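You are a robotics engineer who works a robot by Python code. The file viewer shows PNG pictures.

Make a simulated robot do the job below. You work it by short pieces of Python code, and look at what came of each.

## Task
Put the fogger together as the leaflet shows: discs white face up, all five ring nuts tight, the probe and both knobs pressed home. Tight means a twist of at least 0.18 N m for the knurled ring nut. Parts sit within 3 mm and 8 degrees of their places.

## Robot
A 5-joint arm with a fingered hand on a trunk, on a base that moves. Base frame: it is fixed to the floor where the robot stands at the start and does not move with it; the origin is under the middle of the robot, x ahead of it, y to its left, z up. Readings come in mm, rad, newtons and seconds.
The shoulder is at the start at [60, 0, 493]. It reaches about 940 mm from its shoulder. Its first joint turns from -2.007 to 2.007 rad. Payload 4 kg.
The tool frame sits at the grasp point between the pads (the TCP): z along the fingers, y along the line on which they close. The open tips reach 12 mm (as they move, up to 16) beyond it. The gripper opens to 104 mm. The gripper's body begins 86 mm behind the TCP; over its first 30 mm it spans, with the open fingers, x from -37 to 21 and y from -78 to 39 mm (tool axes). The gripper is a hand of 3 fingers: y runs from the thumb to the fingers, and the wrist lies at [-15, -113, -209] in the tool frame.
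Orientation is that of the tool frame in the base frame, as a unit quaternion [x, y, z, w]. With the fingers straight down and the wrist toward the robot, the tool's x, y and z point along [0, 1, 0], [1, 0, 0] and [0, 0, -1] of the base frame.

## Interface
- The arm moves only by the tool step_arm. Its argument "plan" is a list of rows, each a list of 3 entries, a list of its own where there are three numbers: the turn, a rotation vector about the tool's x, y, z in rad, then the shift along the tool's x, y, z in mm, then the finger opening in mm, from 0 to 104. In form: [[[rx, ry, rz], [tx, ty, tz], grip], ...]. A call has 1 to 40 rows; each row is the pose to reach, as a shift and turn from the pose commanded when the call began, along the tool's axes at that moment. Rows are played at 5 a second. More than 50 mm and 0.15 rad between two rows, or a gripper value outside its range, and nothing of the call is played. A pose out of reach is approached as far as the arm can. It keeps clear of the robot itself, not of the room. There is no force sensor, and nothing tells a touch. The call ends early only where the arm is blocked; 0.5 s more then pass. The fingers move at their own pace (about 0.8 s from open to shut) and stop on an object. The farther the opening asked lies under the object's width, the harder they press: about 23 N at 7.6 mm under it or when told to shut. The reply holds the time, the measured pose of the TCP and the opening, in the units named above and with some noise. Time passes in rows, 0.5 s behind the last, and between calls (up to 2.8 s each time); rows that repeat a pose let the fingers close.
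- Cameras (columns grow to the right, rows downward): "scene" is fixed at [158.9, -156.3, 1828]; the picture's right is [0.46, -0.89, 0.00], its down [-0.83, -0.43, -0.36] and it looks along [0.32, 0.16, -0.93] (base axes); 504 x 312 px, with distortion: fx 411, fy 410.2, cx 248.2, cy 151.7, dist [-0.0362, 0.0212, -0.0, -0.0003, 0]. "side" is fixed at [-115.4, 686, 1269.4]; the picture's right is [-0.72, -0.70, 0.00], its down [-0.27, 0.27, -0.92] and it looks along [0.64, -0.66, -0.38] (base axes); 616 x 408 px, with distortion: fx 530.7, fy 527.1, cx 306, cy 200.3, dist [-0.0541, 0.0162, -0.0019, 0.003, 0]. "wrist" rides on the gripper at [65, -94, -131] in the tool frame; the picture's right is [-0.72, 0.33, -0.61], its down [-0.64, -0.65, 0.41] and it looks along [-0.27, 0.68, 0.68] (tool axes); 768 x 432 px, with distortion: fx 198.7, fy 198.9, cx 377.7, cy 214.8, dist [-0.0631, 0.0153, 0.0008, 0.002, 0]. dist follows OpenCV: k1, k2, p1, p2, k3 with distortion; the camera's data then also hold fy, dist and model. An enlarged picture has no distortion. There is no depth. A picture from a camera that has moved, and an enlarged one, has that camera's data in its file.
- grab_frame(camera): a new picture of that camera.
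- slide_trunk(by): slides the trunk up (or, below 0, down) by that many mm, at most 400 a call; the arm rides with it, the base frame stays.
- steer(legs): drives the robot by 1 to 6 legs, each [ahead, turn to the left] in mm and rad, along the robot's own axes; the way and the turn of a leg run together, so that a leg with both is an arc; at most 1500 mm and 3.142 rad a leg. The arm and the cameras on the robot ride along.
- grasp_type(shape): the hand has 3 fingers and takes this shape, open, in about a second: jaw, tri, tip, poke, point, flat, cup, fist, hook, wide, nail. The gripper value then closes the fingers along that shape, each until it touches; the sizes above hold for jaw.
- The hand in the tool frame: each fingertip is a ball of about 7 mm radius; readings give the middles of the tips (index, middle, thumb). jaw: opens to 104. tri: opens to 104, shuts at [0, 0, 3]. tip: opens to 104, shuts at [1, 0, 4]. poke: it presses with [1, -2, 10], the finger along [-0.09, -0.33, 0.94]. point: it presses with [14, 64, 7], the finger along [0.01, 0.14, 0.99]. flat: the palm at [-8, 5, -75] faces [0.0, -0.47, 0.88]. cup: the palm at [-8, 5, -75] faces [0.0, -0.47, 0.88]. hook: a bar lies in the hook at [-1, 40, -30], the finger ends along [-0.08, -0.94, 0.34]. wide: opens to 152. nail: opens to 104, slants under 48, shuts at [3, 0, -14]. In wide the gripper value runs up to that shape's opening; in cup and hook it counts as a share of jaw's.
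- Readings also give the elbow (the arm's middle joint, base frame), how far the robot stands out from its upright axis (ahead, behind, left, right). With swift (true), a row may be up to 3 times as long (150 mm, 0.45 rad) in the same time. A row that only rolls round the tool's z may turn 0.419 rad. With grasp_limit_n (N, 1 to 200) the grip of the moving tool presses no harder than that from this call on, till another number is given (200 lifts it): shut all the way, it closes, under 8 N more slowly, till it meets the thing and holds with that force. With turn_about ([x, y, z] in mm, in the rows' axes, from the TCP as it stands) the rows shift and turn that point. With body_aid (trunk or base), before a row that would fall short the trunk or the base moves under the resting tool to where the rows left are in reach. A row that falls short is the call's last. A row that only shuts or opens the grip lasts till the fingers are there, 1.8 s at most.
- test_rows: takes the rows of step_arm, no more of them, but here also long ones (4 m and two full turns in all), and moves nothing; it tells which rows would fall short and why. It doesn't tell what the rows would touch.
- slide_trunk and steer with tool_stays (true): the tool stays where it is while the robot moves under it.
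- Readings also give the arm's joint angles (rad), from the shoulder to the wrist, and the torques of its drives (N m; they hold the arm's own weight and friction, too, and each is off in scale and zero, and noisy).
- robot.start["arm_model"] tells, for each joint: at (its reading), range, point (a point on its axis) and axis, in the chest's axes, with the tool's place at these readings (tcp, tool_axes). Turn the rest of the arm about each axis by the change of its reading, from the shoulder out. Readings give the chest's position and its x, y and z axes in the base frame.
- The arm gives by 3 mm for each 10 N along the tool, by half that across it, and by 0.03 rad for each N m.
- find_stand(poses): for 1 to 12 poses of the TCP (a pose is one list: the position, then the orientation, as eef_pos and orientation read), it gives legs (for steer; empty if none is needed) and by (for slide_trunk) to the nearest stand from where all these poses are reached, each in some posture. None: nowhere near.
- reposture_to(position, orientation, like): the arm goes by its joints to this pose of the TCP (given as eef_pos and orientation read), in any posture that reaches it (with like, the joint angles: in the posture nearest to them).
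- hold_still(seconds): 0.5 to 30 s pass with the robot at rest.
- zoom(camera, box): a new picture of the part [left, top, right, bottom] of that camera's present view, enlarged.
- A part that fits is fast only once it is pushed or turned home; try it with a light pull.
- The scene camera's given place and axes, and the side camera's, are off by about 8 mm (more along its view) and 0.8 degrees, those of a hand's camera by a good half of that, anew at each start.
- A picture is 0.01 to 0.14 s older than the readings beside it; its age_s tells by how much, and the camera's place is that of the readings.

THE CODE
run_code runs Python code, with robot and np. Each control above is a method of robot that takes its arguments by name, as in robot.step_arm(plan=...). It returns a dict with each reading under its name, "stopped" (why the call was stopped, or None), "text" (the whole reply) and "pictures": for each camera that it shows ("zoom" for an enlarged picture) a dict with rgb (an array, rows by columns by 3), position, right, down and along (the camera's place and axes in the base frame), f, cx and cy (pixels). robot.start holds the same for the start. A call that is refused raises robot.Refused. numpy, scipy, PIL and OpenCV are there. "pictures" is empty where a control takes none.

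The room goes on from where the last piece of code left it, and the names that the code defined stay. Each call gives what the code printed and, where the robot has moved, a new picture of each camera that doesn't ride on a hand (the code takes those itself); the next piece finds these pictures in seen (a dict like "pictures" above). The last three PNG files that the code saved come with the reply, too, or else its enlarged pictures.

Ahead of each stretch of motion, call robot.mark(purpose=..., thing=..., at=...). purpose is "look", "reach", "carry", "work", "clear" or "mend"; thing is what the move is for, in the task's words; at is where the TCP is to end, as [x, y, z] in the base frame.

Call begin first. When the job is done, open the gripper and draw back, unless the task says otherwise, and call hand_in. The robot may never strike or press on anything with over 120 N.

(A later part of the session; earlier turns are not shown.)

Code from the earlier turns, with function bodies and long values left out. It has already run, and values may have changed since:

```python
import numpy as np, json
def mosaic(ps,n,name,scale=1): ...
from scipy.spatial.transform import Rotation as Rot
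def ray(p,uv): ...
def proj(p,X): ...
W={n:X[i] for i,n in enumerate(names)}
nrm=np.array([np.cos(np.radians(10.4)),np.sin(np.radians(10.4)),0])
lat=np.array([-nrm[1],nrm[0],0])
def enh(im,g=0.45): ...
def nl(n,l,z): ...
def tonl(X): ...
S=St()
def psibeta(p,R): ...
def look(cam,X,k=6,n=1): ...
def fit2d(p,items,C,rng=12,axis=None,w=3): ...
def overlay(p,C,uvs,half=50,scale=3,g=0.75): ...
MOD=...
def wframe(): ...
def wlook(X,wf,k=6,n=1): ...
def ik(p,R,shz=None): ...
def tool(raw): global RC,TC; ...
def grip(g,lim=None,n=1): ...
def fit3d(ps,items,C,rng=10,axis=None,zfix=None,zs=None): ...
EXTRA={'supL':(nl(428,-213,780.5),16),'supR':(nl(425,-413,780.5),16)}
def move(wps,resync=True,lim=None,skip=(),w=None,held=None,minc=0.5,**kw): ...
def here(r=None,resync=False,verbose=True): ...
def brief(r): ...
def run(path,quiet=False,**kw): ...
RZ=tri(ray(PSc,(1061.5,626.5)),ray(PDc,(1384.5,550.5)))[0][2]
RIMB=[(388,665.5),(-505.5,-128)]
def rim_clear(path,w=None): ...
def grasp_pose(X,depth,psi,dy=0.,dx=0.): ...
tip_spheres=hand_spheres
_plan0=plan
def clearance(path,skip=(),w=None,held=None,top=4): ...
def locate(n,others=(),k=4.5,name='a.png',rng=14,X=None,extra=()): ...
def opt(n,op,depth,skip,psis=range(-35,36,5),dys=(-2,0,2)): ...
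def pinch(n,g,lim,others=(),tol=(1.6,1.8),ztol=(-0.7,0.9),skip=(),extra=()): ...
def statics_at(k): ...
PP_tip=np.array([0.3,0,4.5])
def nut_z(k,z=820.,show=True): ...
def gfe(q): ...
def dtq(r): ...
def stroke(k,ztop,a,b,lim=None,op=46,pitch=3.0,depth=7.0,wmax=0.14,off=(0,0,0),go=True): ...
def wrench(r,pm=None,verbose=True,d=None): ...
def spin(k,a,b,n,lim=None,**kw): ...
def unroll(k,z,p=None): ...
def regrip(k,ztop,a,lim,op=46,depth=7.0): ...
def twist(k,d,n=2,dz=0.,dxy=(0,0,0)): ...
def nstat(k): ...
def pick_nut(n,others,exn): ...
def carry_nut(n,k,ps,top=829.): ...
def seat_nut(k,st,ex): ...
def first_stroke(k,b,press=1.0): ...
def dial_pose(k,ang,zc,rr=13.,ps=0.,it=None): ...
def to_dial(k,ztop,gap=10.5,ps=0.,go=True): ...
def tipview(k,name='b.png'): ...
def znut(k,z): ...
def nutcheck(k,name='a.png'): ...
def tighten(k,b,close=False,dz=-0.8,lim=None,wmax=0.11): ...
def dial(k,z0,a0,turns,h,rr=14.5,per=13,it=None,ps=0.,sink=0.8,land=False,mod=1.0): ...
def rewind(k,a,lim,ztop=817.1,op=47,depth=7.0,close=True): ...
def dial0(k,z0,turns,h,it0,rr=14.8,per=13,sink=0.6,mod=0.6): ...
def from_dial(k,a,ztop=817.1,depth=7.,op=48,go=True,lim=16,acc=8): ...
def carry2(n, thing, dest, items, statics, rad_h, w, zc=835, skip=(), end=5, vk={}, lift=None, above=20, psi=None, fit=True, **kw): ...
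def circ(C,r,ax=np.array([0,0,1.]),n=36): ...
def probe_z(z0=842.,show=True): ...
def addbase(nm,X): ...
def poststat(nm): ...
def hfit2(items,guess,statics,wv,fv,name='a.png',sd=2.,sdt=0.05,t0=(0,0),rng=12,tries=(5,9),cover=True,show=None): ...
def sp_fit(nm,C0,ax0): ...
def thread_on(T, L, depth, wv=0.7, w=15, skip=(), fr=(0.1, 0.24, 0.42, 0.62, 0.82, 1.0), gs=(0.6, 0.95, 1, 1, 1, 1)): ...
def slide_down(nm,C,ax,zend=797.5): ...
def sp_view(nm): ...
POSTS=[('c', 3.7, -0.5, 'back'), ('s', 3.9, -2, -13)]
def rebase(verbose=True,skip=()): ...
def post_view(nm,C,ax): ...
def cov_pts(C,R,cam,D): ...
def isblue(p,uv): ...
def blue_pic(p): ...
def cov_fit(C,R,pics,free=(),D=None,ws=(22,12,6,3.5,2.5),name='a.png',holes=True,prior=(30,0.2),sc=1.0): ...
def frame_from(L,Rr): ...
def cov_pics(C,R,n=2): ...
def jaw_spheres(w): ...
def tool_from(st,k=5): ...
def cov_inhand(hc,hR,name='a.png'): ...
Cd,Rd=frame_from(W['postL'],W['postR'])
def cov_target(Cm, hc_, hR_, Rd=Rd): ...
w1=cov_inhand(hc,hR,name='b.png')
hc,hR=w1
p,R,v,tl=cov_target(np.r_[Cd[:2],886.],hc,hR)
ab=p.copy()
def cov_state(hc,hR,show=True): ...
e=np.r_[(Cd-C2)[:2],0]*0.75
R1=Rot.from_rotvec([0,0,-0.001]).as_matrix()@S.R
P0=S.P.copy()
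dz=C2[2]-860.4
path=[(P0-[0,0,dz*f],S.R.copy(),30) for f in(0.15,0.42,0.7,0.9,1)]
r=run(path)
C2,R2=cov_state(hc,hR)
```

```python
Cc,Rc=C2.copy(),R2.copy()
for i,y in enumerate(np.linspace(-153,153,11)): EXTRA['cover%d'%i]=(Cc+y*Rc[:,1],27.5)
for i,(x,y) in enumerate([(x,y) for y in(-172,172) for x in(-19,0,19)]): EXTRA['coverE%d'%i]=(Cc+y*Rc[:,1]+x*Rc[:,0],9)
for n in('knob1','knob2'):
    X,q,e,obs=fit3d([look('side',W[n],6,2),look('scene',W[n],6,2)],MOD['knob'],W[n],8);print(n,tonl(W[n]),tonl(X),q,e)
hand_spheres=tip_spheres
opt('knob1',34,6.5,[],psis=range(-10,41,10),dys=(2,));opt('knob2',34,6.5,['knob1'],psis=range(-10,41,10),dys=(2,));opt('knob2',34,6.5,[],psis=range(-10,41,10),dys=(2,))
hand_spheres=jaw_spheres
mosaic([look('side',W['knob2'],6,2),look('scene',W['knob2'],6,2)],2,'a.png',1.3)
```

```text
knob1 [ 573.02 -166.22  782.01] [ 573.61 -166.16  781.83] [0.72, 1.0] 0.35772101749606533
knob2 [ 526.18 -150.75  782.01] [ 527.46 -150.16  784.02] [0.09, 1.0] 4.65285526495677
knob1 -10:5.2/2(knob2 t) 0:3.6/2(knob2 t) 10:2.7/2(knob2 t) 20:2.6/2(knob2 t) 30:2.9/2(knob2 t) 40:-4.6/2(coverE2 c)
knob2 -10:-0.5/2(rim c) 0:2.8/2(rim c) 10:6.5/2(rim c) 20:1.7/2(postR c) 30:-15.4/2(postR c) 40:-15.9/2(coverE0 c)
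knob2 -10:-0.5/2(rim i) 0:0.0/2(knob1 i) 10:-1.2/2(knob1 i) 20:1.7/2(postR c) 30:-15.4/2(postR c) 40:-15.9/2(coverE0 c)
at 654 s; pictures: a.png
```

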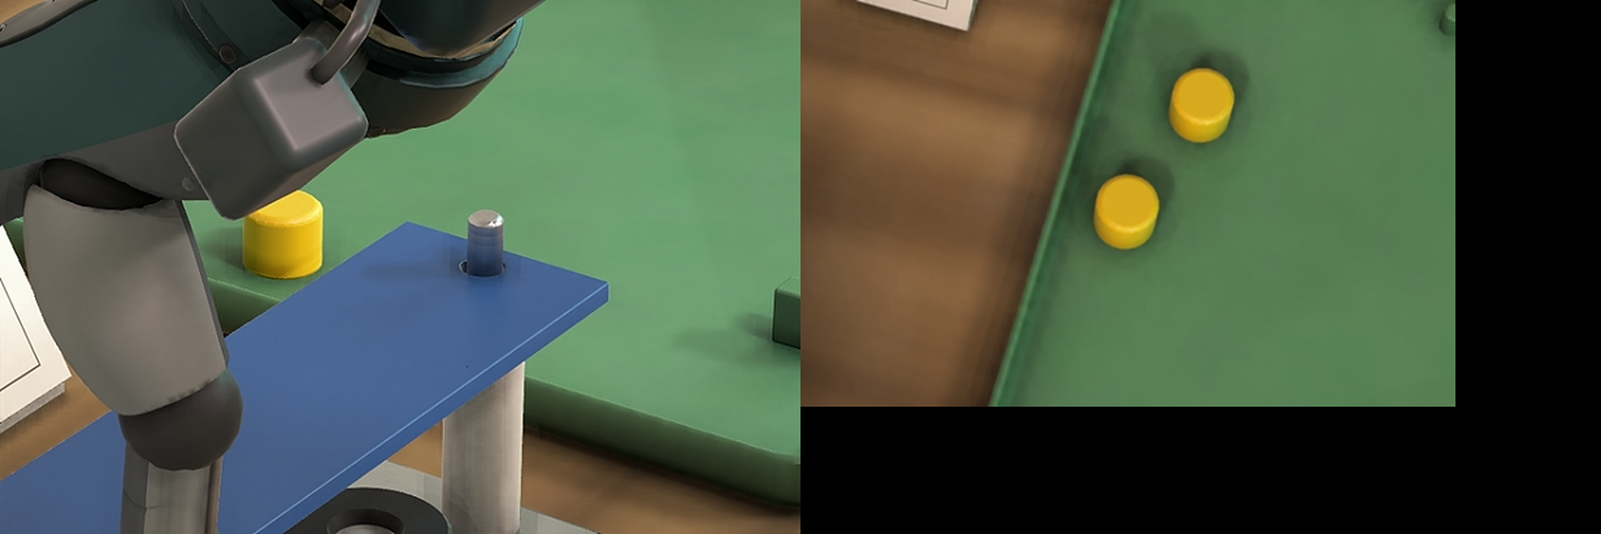

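```python
RZ0=RZ;RZ=777.;print(RZ0,RIMB)
hand_spheres=tip_spheres;PP=PP_tip
for n,ps in(('knob1',-10),('knob2',8),('knob2',12)):
    p,R=grasp_pose(W[n],6.5,np.radians(ps),2);keep=(S.P,S.R,S.grip);S.P,S.R,S.grip=p,R,34
    clearance([(p,R,34)],(n,'knob1'),top=5);S.P,S.R,S.grip=keep;print(n,ps,rim_clear([(p,R,34)]),ik(p,R)[0].round(3))
ps=np.radians(-10);KG=grasp_pose(W['knob1'],6.5,ps,2);hov=KG[0]+[0,0,45]
hand_spheres=jaw_spheres
robot.mark(purpose='clear',thing='cover',at=S.P.tolist())
grip(66,12)
robot.mark(purpose='reach',thing='knob',at=KG[0].tolist())
up=S.P.copy();up[2]=897;via=nl(520,-45,897);ab=hov+[0,0,30]
r=move([(up,S.psi,S.beta,66),(via,ps*0.7,0,66),(ab,ps,0,66),(hov,ps,0,66)],resync=False,skip=('floor',),rad=[20,70,30,0],acc=11,minc=1);S.psi=ps
r=robot.grasp_type(shape='tip');S.grip=104;S.r=r;hand_spheres=tip_spheres;brief(r);print(r['fingertips'])
C2,R2,_=cov_fit(Cc,Rc,cov_pics(Cc,Rc),name='b.png');rebase()
```

```text
773.5417687227276 [(388, 665.5), (-505.5, -128)]
  clearance [('floor', (3.2, 'thumb', 0)), ('knob2', (5.2, 'thumb', 0)), ('leaflet', (69.3, 'thumb', 0)), ('coverE2', (80.9, 'camera', 0)), ('cover0', (86.7, 'camera', 0))]
knob1 -10 13.67680435869977 [ 2.58  1.91  0.21  0.47 -0.32]
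  clearance [('floor', (3.3, 'thumb', 0)), ('coverE2', (26.4, 'camera', 0)), ('postR', (27.4, 'camera', 0)), ('cover0', (29.3, 'camera', 0)), ('coverE1', (33.5, 'camera', 0))]
knob2 8 4.627552806660228 [ 2.62  1.81  0.21  0.59 -0.62]
  clearance [('floor', (3.3, 'thumb', 0)), ('postR', (19.5, 'camera', 0)), ('coverE2', (20.5, 'camera', 0)), ('cover0', (22.7, 'camera', 0)), ('coverE1', (26.1, 'camera', 0))]
knob2 12 6.133686343960392 [ 2.62  1.79  0.21  0.59 -0.64]
t 655.5 stop None w 66.6 tips [6.3, 39.5, 2.6] [0.0, -41.1, 2.7] q [1.395, -0.134, 2.297, 0.311, 0.075] tq [-0.19, -4.75, -10.24, -0.49, 0.02] z 893.1
  read nl [433.23 149.77 862.97] dP(nl) [-0.62 -0.22  0.41] dR(nl mrad) [-1.42 -1.58  1.12]
  clearance [('cover5', (3.2, 'thumb', 0)), ('cover6', (11.7, 'thumb', 0)), ('cover4', (12.2, 'middle', 0)), ('probe', (17.6, 'middle', 0))]
t 658.4 stop None w 66.2 tips [6.3, 39.5, 2.6] [0.1, -40.5, 2.8] q [1.923, 0.49, 1.604, 0.393, 0.216] tq [-0.17, -11.83, -10.17, -0.54, 0.01] z 893.1
  read nl [ 573.83 -168.37  824.1 ] dP(nl) [-0.17 -0.19 -0.84] dR(nl mrad) [-1.69  3.84  2.56]
t 659.3 stop None w 94.5 tips [-0.6, 55.9, 3.0] [-0.2, -59.0, 1.7] q [1.923, 0.49, 1.604, 0.391, 0.216] tq [-0.22, -11.47, -10.35, -0.46, 0.04] z 893.1
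[[-0.6, 55.9, 3.0], [-9.6, -4.4, -42.0], [-0.2, -59.0, 1.7]]
  cover mid [432.27 147.26 861.29] yaw -1.84 left-end-up -0.03 far-side-up 0.09 {} rms [0.48, 0.54, 0.43, 0.29] n [102, 109, 113, 17]
base shift nl [2.22 2.93] yaw deg -1.814 change [0.02 0.09] -0.021 8 rms 0.7
at 660 s; pictures: scene, side, b.png
```

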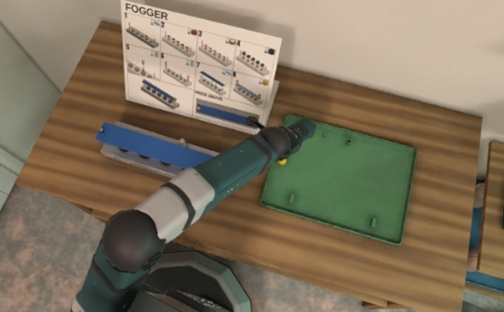

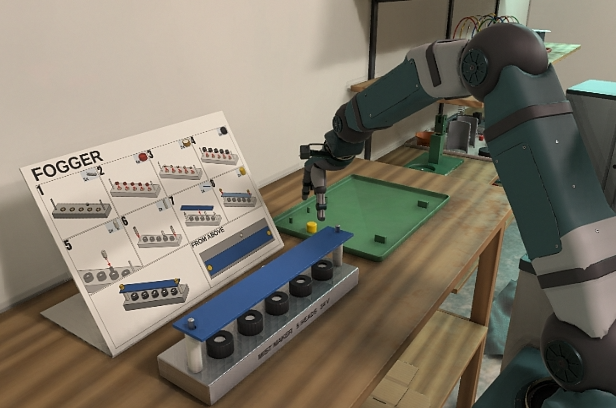

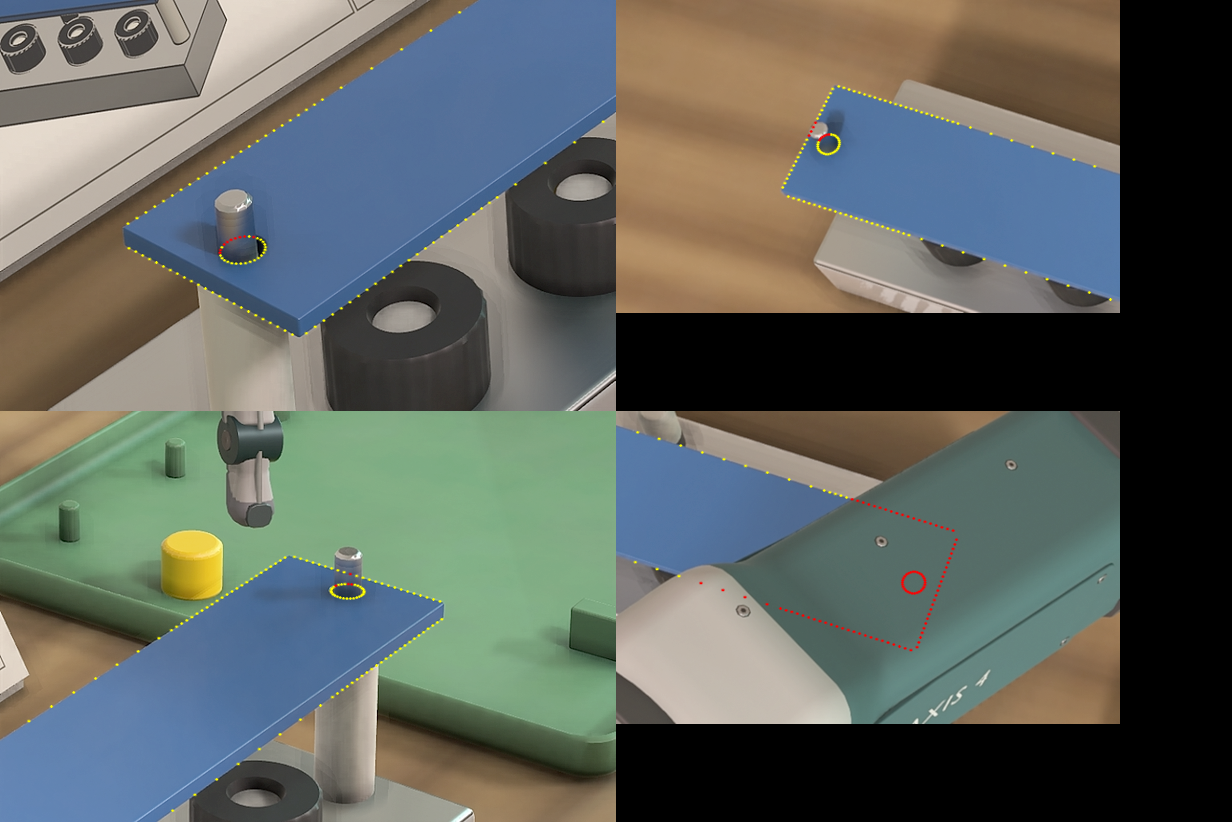

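```python
S.tgt=KG[0];P0=S.P.copy()
path=[(KG[0]+[0,0,d],KG[1].copy(),34) for d in(44,40,33,26,21,19)]
clearance(path,('floor',));r=run(path,grasp_limit_n=8);here(r)
locate('knob1',['knob2'],extra=[W['knob2']-[0,0,8]])
```

```text
clearance [('knob1', (8.6, 'thumb', 5)), ('knob2', (14.5, 'thumb', 5)), ('leaflet', (72.9, 'thumb', 5)), ('coverE2', (93.5, 'camera', 5))]
t 661.2 stop None w 34.1 tips [0.3, 19.9, 2.8] [0.2, -23.7, 2.3] q [1.923, 0.525, 1.63, 0.332, 0.216] tq [-0.27, -11.83, -10.02, -0.49, 0.02] z 893.1
  read nl [ 574.42 -167.41  797.91] dP(nl) [ 0.43  0.77 -1.03] dR(nl mrad) [0.56 2.93 2.18]
  seen: tool-cmd [-0.56 -0.48 -1.95] knob1 in tool [-0.35 -1.83 15.05] [0.87, 0.86]
at 661 s; pictures: scene, side, a.png
```

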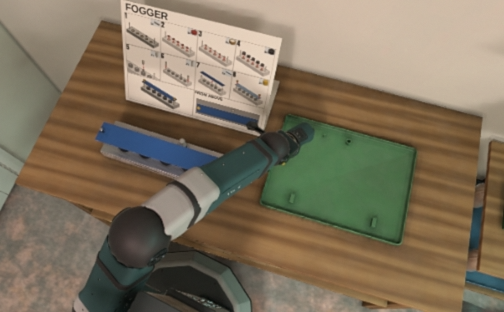

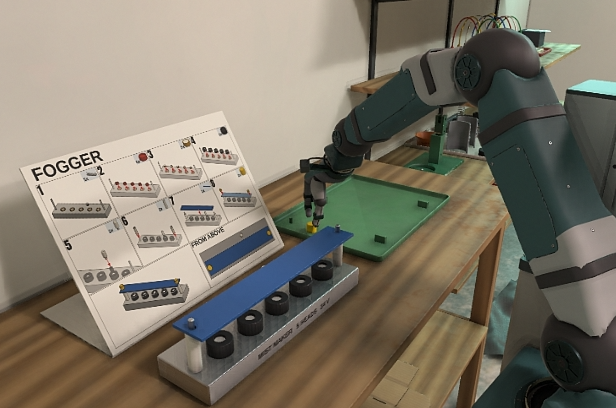

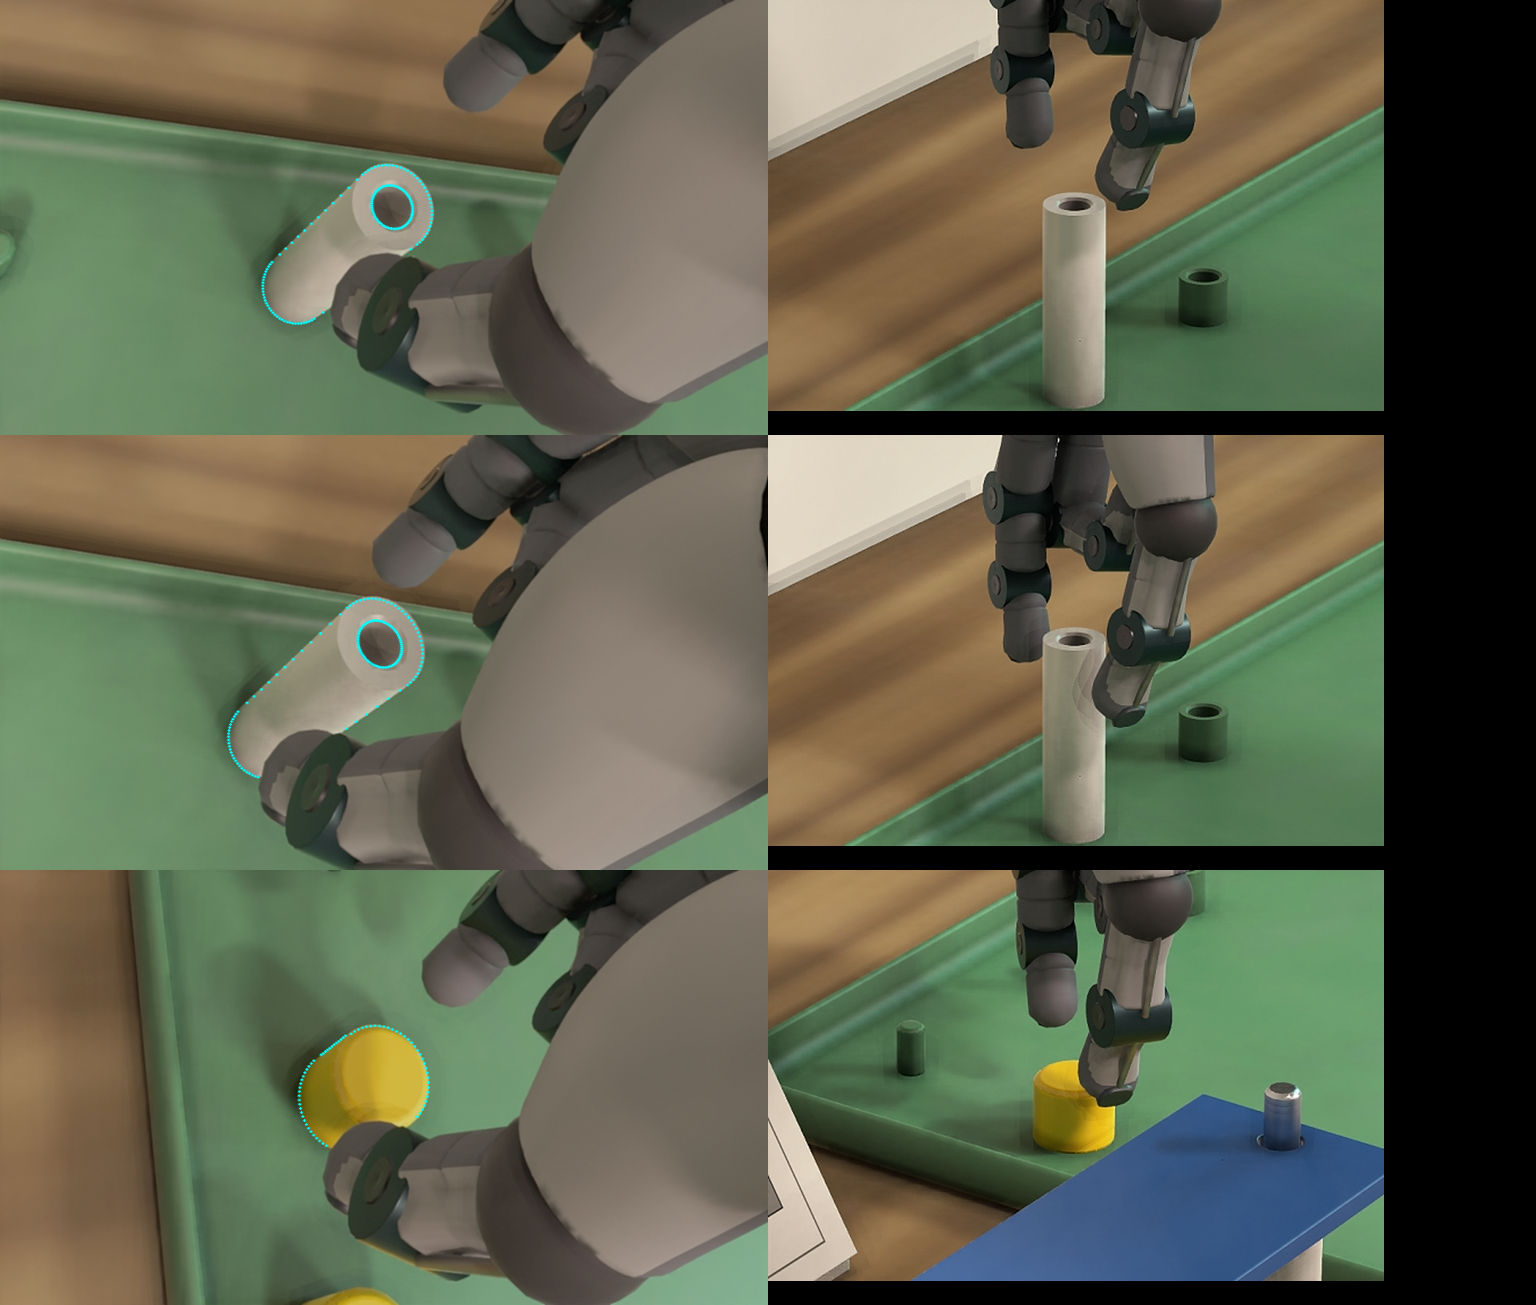

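```python
r=pinch('knob1',0,8,['knob2'],extra=[W['knob2']-[0,0,8]],tol=(1.3,1.6),ztol=(-0.9,1.2))
C,ax=hfit2(MOD['knob'],W['knob1'],[(MOD['knob'],W['knob2'])],[(W['knob1']-[0,0,8],4.5),(W['knob2']-[0,0,8],5)],[('side',W['knob1']-[0,0,8],6)],sd=1.5)
```

```text
seen: tool-cmd [-0.56 -0.47 -1.95] knob1 in tool [-0.35 -1.82 15.06] [0.89, 0.86]
  clearance [('knob2', (5.2, 'thumb', 2)), ('leaflet', (69.3, 'thumb', 2)), ('coverE2', (80.9, 'camera', 2)), ('cover0', (86.7, 'camera', 2))]
t 662.2 stop None w 36.4 tips [0.7, 23.5, 4.8] [0.2, -24.7, 3.1] q [1.923, 0.548, 1.646, 0.291, 0.216] tq [0.07, -11.57, -10.36, -0.51, 0.01] z 893.1
  read nl [ 573.68 -167.1   781.21] dP(nl) [-0.31  1.08  1.28] dR(nl mrad) [-0.03  4.08  2.86]
  seen: tool-cmd [-0.67  0.61  0.29] knob1 in tool [ 1.07 -1.1  -1.66] [0.83, 0.88]
t 663.5 stop None w 22.3 tips [0.1, 16.4, 2.9] [-0.4, -16.7, 2.9] q [1.923, 0.548, 1.646, 0.291, 0.216] tq [-0.22, -11.66, -9.91, -0.51, 0.04] z 893.1
  read nl [ 573.76 -167.34  781.38] dP(nl) [0.43 0.23 1.15] dR(nl mrad) [-0.28  3.81  2.73]
  part nl [ 572.57 -165.11  782.83] tilt [-1.17  1.57] in tool [ 1.69 -2.34 -2.4 ] tool-cmd [ 0.18 -0.06 -0.  ] {(0, 1): 0.8, (1, 0): 0.89, (2, 1): 0.85}
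at 663 s; pictures: scene, side, a.png
```

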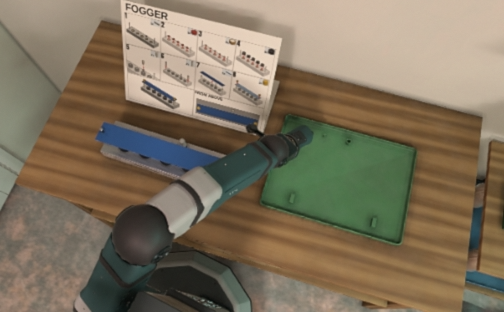

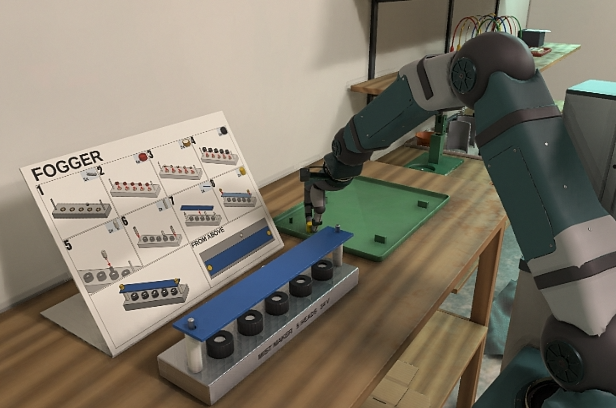

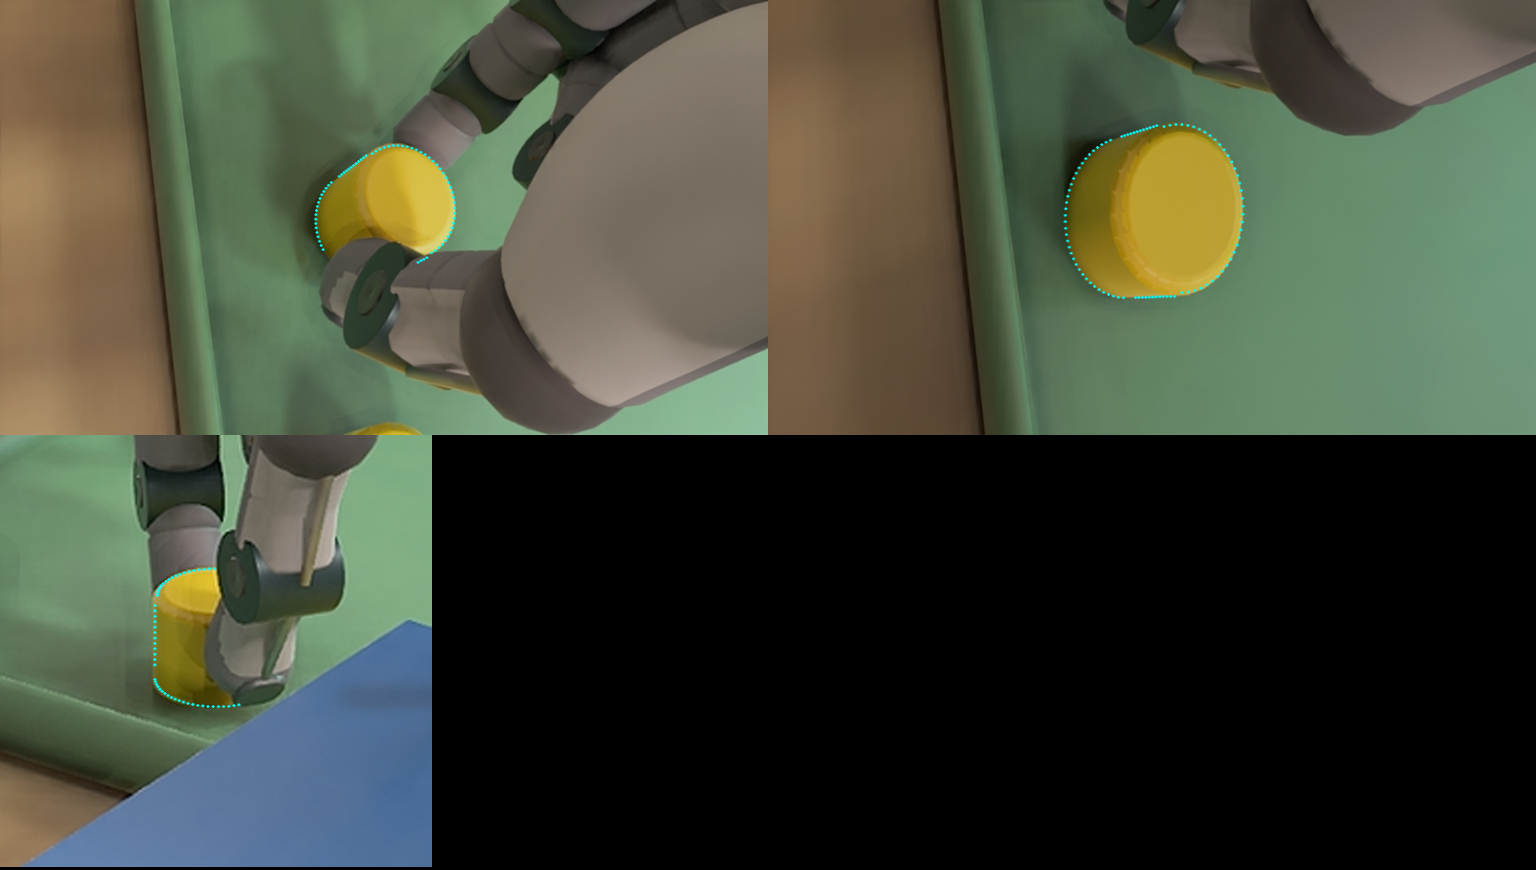

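```python
HK=17.7
S.C=S.Pv+S.Rv@np.array([1.3,-1.6,-2.0]);S.ax=np.array([0,0,1.])
dest=np.r_[W['postL'][:2],874.6+6+HK]
carry2('knob1','knob',dest,MOD['knob'],None,(11,HK),22,zc=912,lift=872,above=14,end=19,fit=False,vk=dict(acc=9))
def knob_fit(nm,C0,ax0=np.array([0,0,1.]),st=None):
    k=2 if nm=='postL' else 4
    st=[(MOD['probe'],W['probe'])] if st is None else st
    wf=wframe();Pr,Rr=tool(wf['raw']);d0=np.r_[0,0,0,0.75*(S.P-Pr)]
    wp=wlook(C0-[0,0,14],wf,5,3);fp=[look(c,C0-[0,0,14],6,4) for c in('side','scene')]
    out=fit3d(fp,MOD['knob'],C0,8);print('  fixed cameras',tonl(out[0]),out[1],round(out[2],2))
    mosaic([enh(wp['rgb'],.75),overlay(fp[0],C0-[0,0,14],out[3][0][3],100,2.2),overlay(fp[1],C0-[0,0,14],out[3][1][3],70,3)],2,'b.png')
    return out
out=knob_fit('postL',dest)
C,ax=hfit2(MOD['knob'],dest,[(POSTS,W['postL'])],[(dest-[0,0,14],5)],[('side',dest-[0,0,14],6),('scene',dest-[0,0,14],6)],sd=1.5)
print('bottom off',tonl(C-HK*ax-W['postL']))
```

```text
psi,beta [-9.79  0.19]
  clearance [('postL', (8.7, 'held', 18)), ('knob2', (8.7, 'thumb', 0)), ('cover10', (18.8, 'held', 18)), ('coverE4', (18.8, 'held', 18))]
t 667.8 stop None w 16.8 tips [0.5, 16.0, 3.7] [0.2, -17.5, 3.6] q [1.04, -0.044, 2.091, 0.442, 0.213] tq [-0.63, -5.65, -11.01, -0.51, 0.01] z 893.1
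  read nl [441.8  317.41 898.6 ] dP(nl) [1.69 0.17 2.46] dR(nl mrad) [-0.77  0.62  0.11]
  fixed cameras [440.13 319.07 897.98] [0.72, 0.39] 0.36
  part nl [439.95 319.55 898.12] tilt [-0.11  1.96] in tool [ 3.09 -1.49 -1.41] tool-cmd [ 1.87 -0.22  0.19] {(0, 1): 0.77, (1, 1): 0.87, (2, 1): 0.73}
bottom off [1.65 1.01 5.82]
at 668 s; pictures: scene, side, b.png, a.png
```

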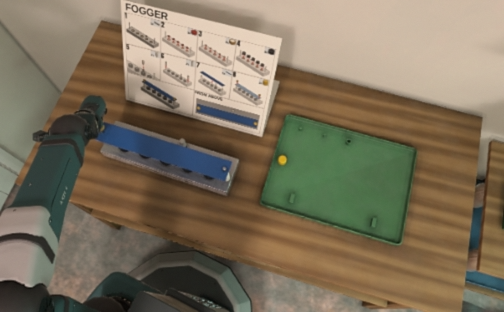

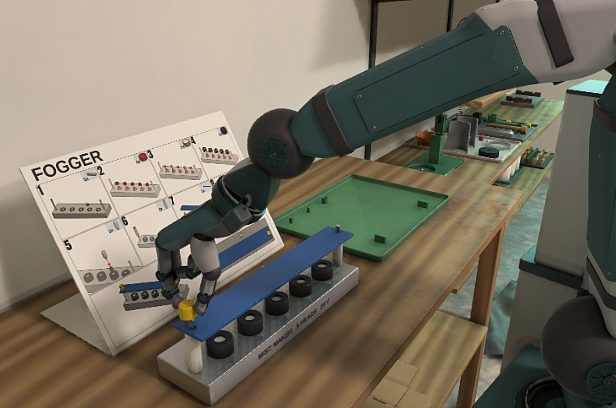

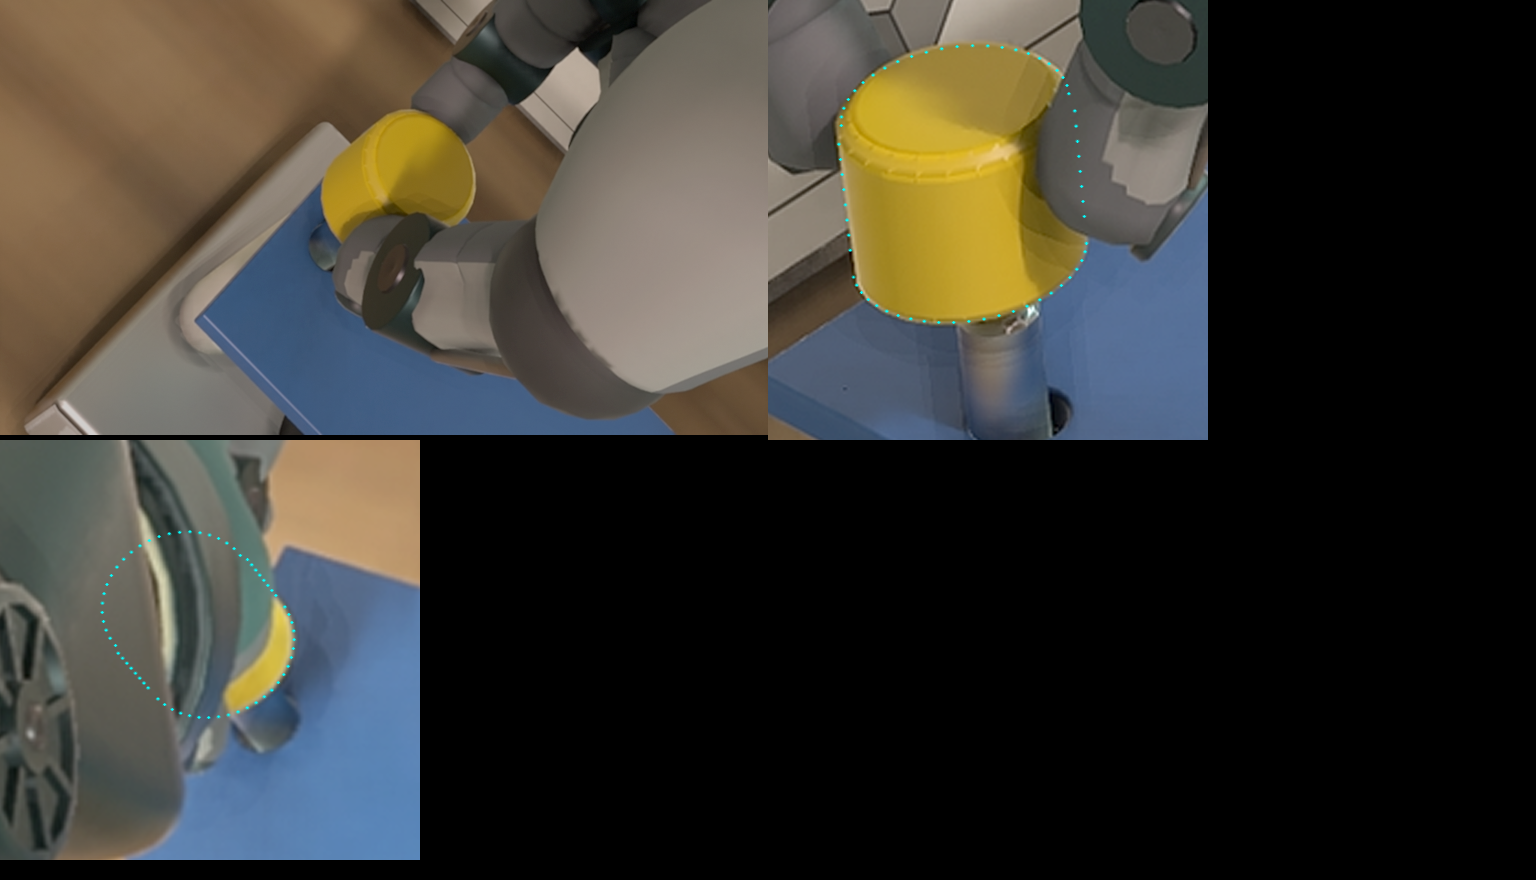

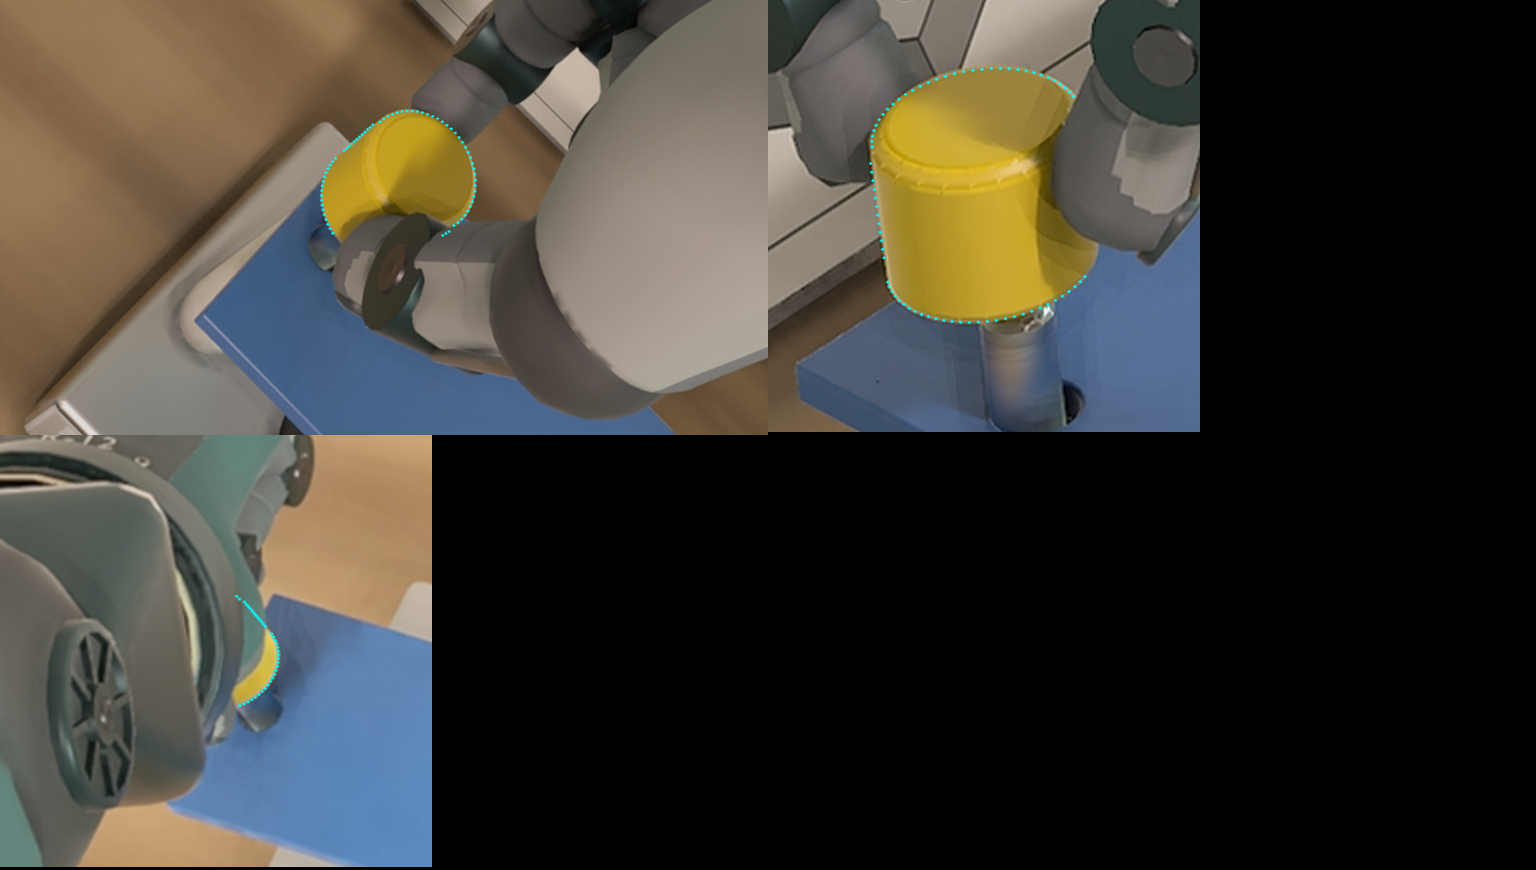

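```python
S.ax=S.ax*0.6+0.4*np.array([0,0,1.]);S.ax/=np.linalg.norm(S.ax);S.C=C-HK*ax+HK*S.ax
r=thread_on(W['postL'],HK,7,wv=0.85,w=22,skip=('postL',))
dest=np.r_[W['postL'][:2],874.6-7+HK]
C,ax=hfit2(MOD['knob'],dest,[(POSTS,W['postL'])],[(dest-[0,0,14],5)],[('side',dest-[0,0,14],6),('scene',dest-[0,0,14],6)],sd=1.5)
print('bottom off',tonl(C-HK*ax-W['postL']))
```

```text
psi,beta [ -9.79   0.19 -11.23   0.02]
  clearance [('cover10', (9.7, 'thumb', 5)), ('coverE3', (9.8, 'thumb', 5)), ('coverE5', (10.8, 'index', 5))]
t 669.3 stop None w 17.1 tips [0.5, 16.0, 3.7] [0.2, -17.5, 3.6] q [1.045, -0.038, 2.129, 0.391, 0.248] tq [-0.53, -5.67, -10.04, -0.55, 0.04] z 893.1
  read nl [439.21 316.03 884.38] dP(nl) [-1.07  0.41  0.91] dR(nl mrad) [ 0.47  0.3  -1.32]
  force on part nl [ 0.2  0.7 -0.3] twist cw -0.009 +- 0.040 tilt [0.   0.01]
  part nl [438.52 318.4  885.24] tilt [0.27 1.98] in tool [ 3.38 -1.52 -1.71] tool-cmd [ 0.25  0.   -0.43] {(0, 1): 0.76, (1, 1): 0.84, (2, 1): 0.69}
bottom off [ 0.1  -0.14 -7.07]
at 671 s; pictures: scene, side, a.png
```

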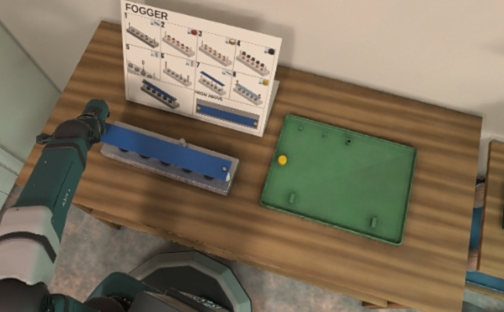

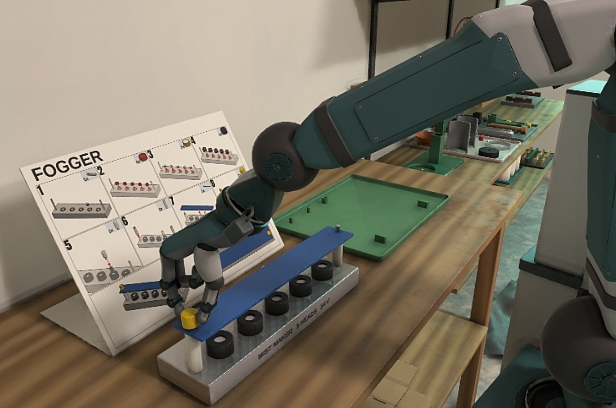

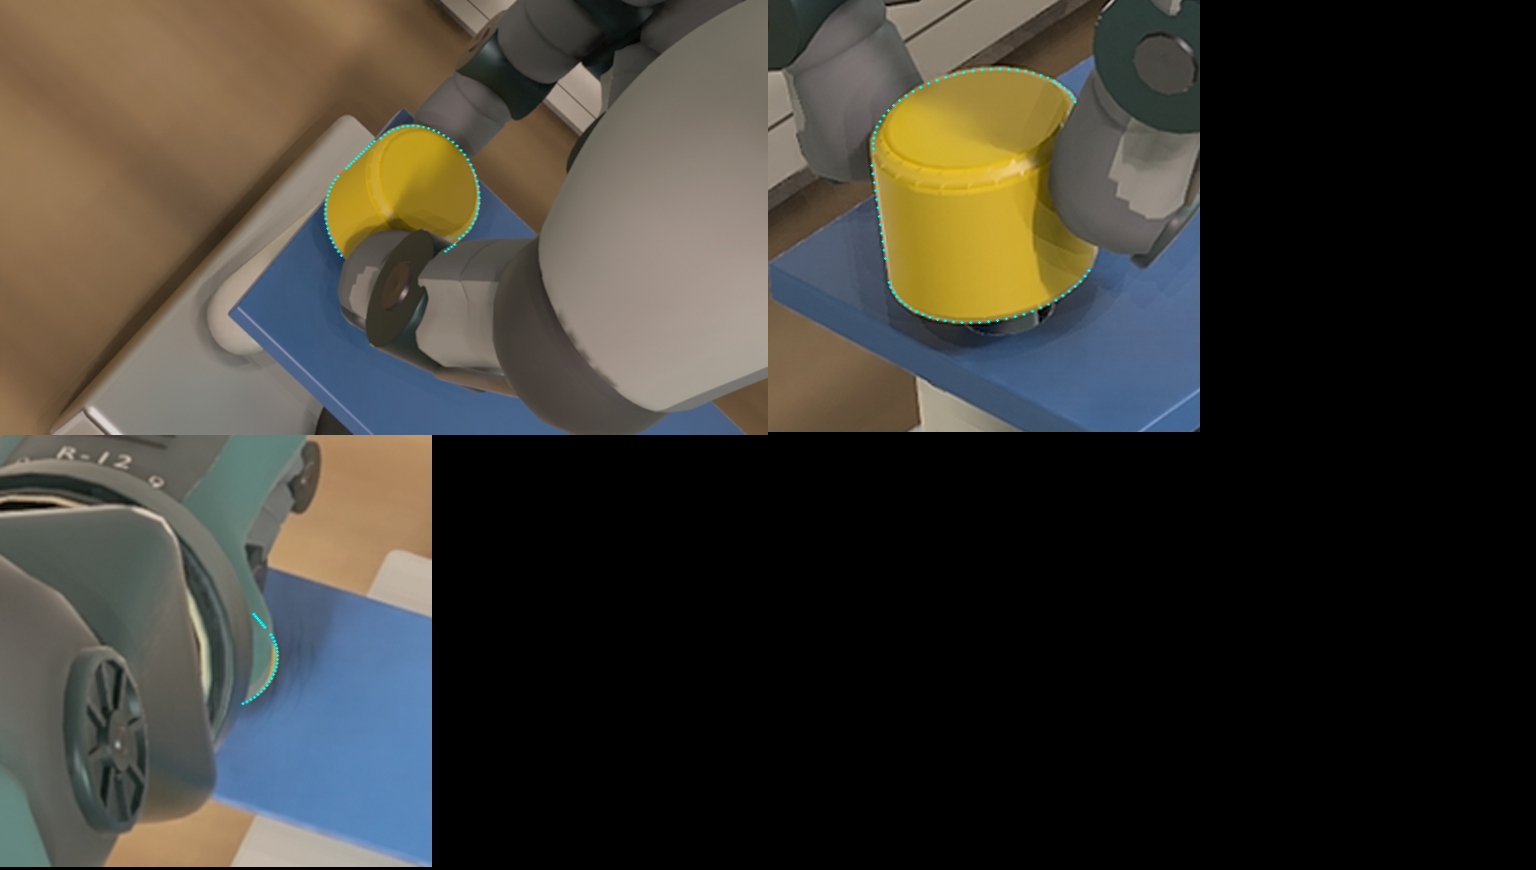

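```python
def knob_view(nm,name='b.png',fit=True):
    X=np.r_[W[nm][:2],861.3];p=look('side',X+[0,0,9],6,4)
    u,q,uv=fit2d(p,MOD['knob'],X+[0,0,HK],14);o,d=ray(p,u);t=((X-o)[:2]@d[:2])/(d[:2]@d[:2]);Y=o+t*d
    print('  knob top z %.2f'%Y[2],'side',round(float((Y-X)@p['right']),2),'q',round(q,2))
    mosaic([overlay(p,X+[0,0,10],proj(p,circ(X,11,n=24)),85,4.5,0.75)],1,name);return Y[2]
P0=S.P.copy();robot.mark(purpose='work',thing='knob',at=(P0-[0,0,6.3]).tolist())
path=[(P0-[0,0,d],S.R.copy(),0) for d in(0.5,2,4.5,7.5,10,11.8,12.5)]
r=run(path,grasp_limit_n=19);here(r);wrench(r);z=knob_view('postL')
```

```text
t 673.2 stop None w 19.0 tips [5.0, 14.1, 4.5] [-1.2, -14.9, 2.5] q [1.045, -0.026, 2.147, 0.36, 0.248] tq [-1.78, -3.3, -5.63, 0.11, 0.02] z 892.6
  read nl [440.6  313.97 876.83] dP(nl) [ 0.32 -1.65  5.86] dR(nl mrad) [ 2.46 -5.22 -3.94]
  force on part nl [-1.   3.1 -6.8] twist cw -0.007 +- 0.040 tilt [0.  0.1]
  knob top z 880.72 side 0.06 q 0.69
at 673 s; pictures: scene, side, b.png
```

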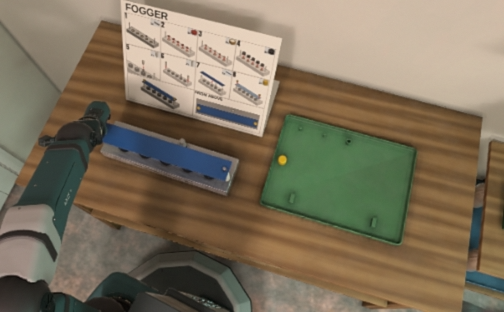

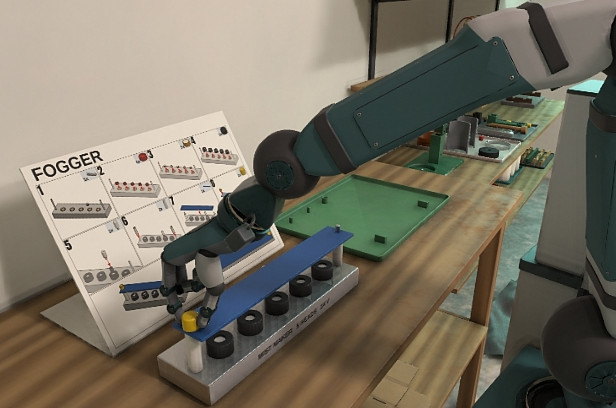

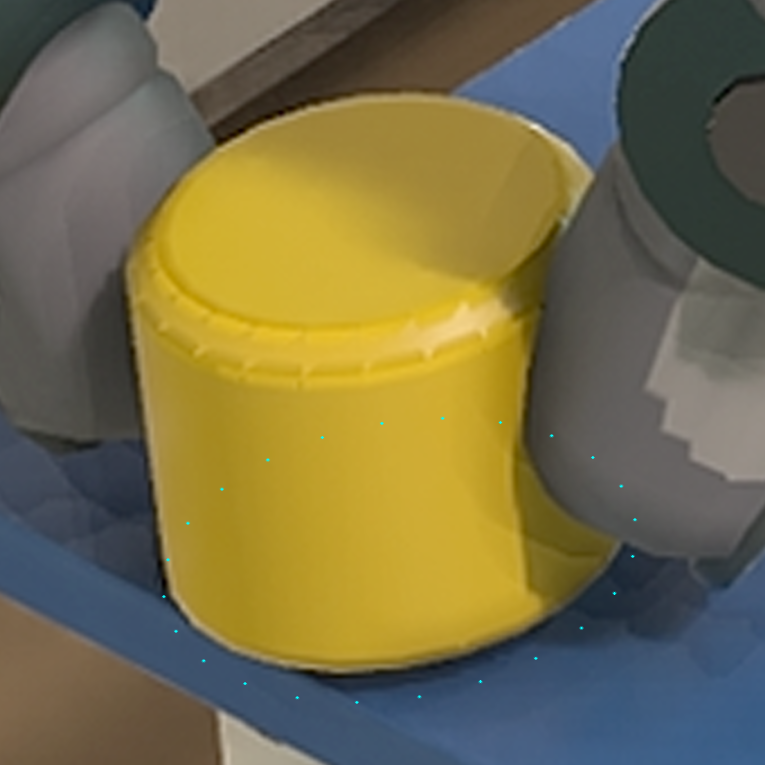

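```python
P0=S.P.copy()
path=[(P0-[0,0,d]-lat*0.9*g,S.R.copy(),0) for d,g in((1.2,0.5),(3,1),(4.8,1),(5.6,1))]
r=run(path,grasp_limit_n=22);here(r);wrench(r);z=knob_view('postL')
```

```text
t 674.1 stop None w 16.4 tips [0.0, 14.1, 3.3] [-1.2, -14.9, 2.5] q [1.044, -0.024, 2.152, 0.346, 0.246] tq [0.11, -0.88, 0.28, 1.04, -0.12] z 892.7
  read nl [440.28 316.08 875.05] dP(nl) [-0.    1.37  9.69] dR(nl mrad) [  3.66 -11.03   0.33]
  force on part nl [ -1.2  -1.  -14. ] twist cw 0.166 +- 0.040 tilt [0.   0.24]
  knob top z 880.11 side 0.22 q 0.61
at 674 s; pictures: scene, side, b.png
```

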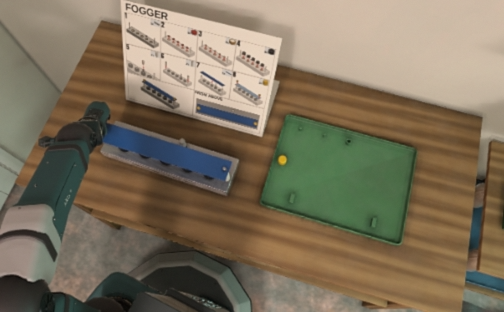

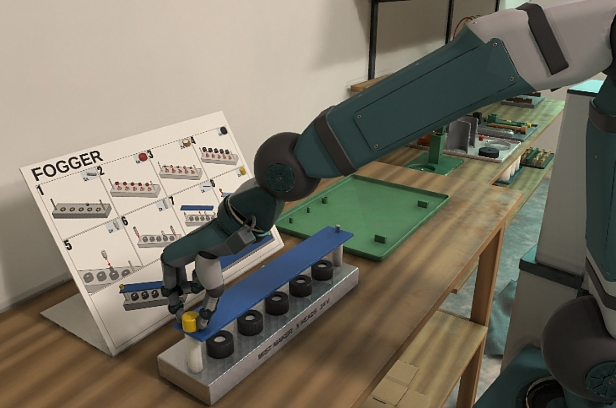

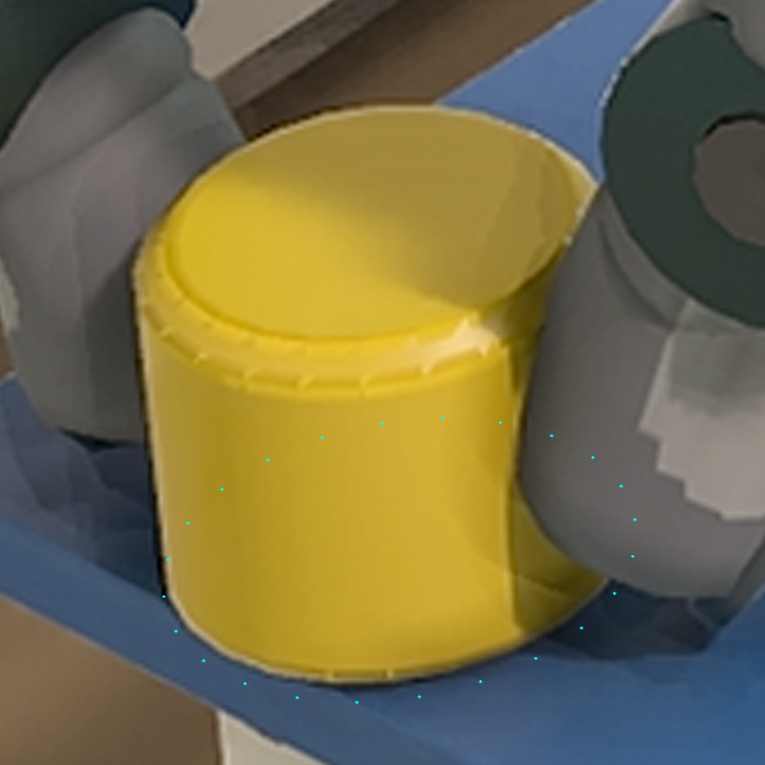

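```python
C2,R2,_=cov_fit(Cc,Rc,cov_pics(Cc,Rc),name=None)
print(tonl(C2+170*R2[:,1]))
X=np.r_[W['postL'][:2],861.3];wf=wframe()
th=S.Pa+S.Ra@np.array(S.r['fingertips'][2]);print('thumb',tonl(th),'index',tonl(S.Pa+S.Ra@np.array(S.r['fingertips'][0])))
p=look('side',X,6,8);pw=wlook(X+[0,0,3],wf,6,4)
mosaic([overlay(p,X+[0,0,4]-nrm*6,[],110,4,0.55),overlay(pw,X+[0,0,3],[],110,4,0.55)],2,'a.png')
```

```text
cover mid [432.21 147.49 861.39] yaw -1.83 left-end-up -0.02 far-side-up 0.17 {} rms [0.32, 0.39, 0.43, 0.59] n [51, 54, 111, 110]
[437.63 317.41 861.32]
thumb [425.76 312.79 872.23] index [454.13 318.96 871.95]
at 674 s; pictures: a.png
```

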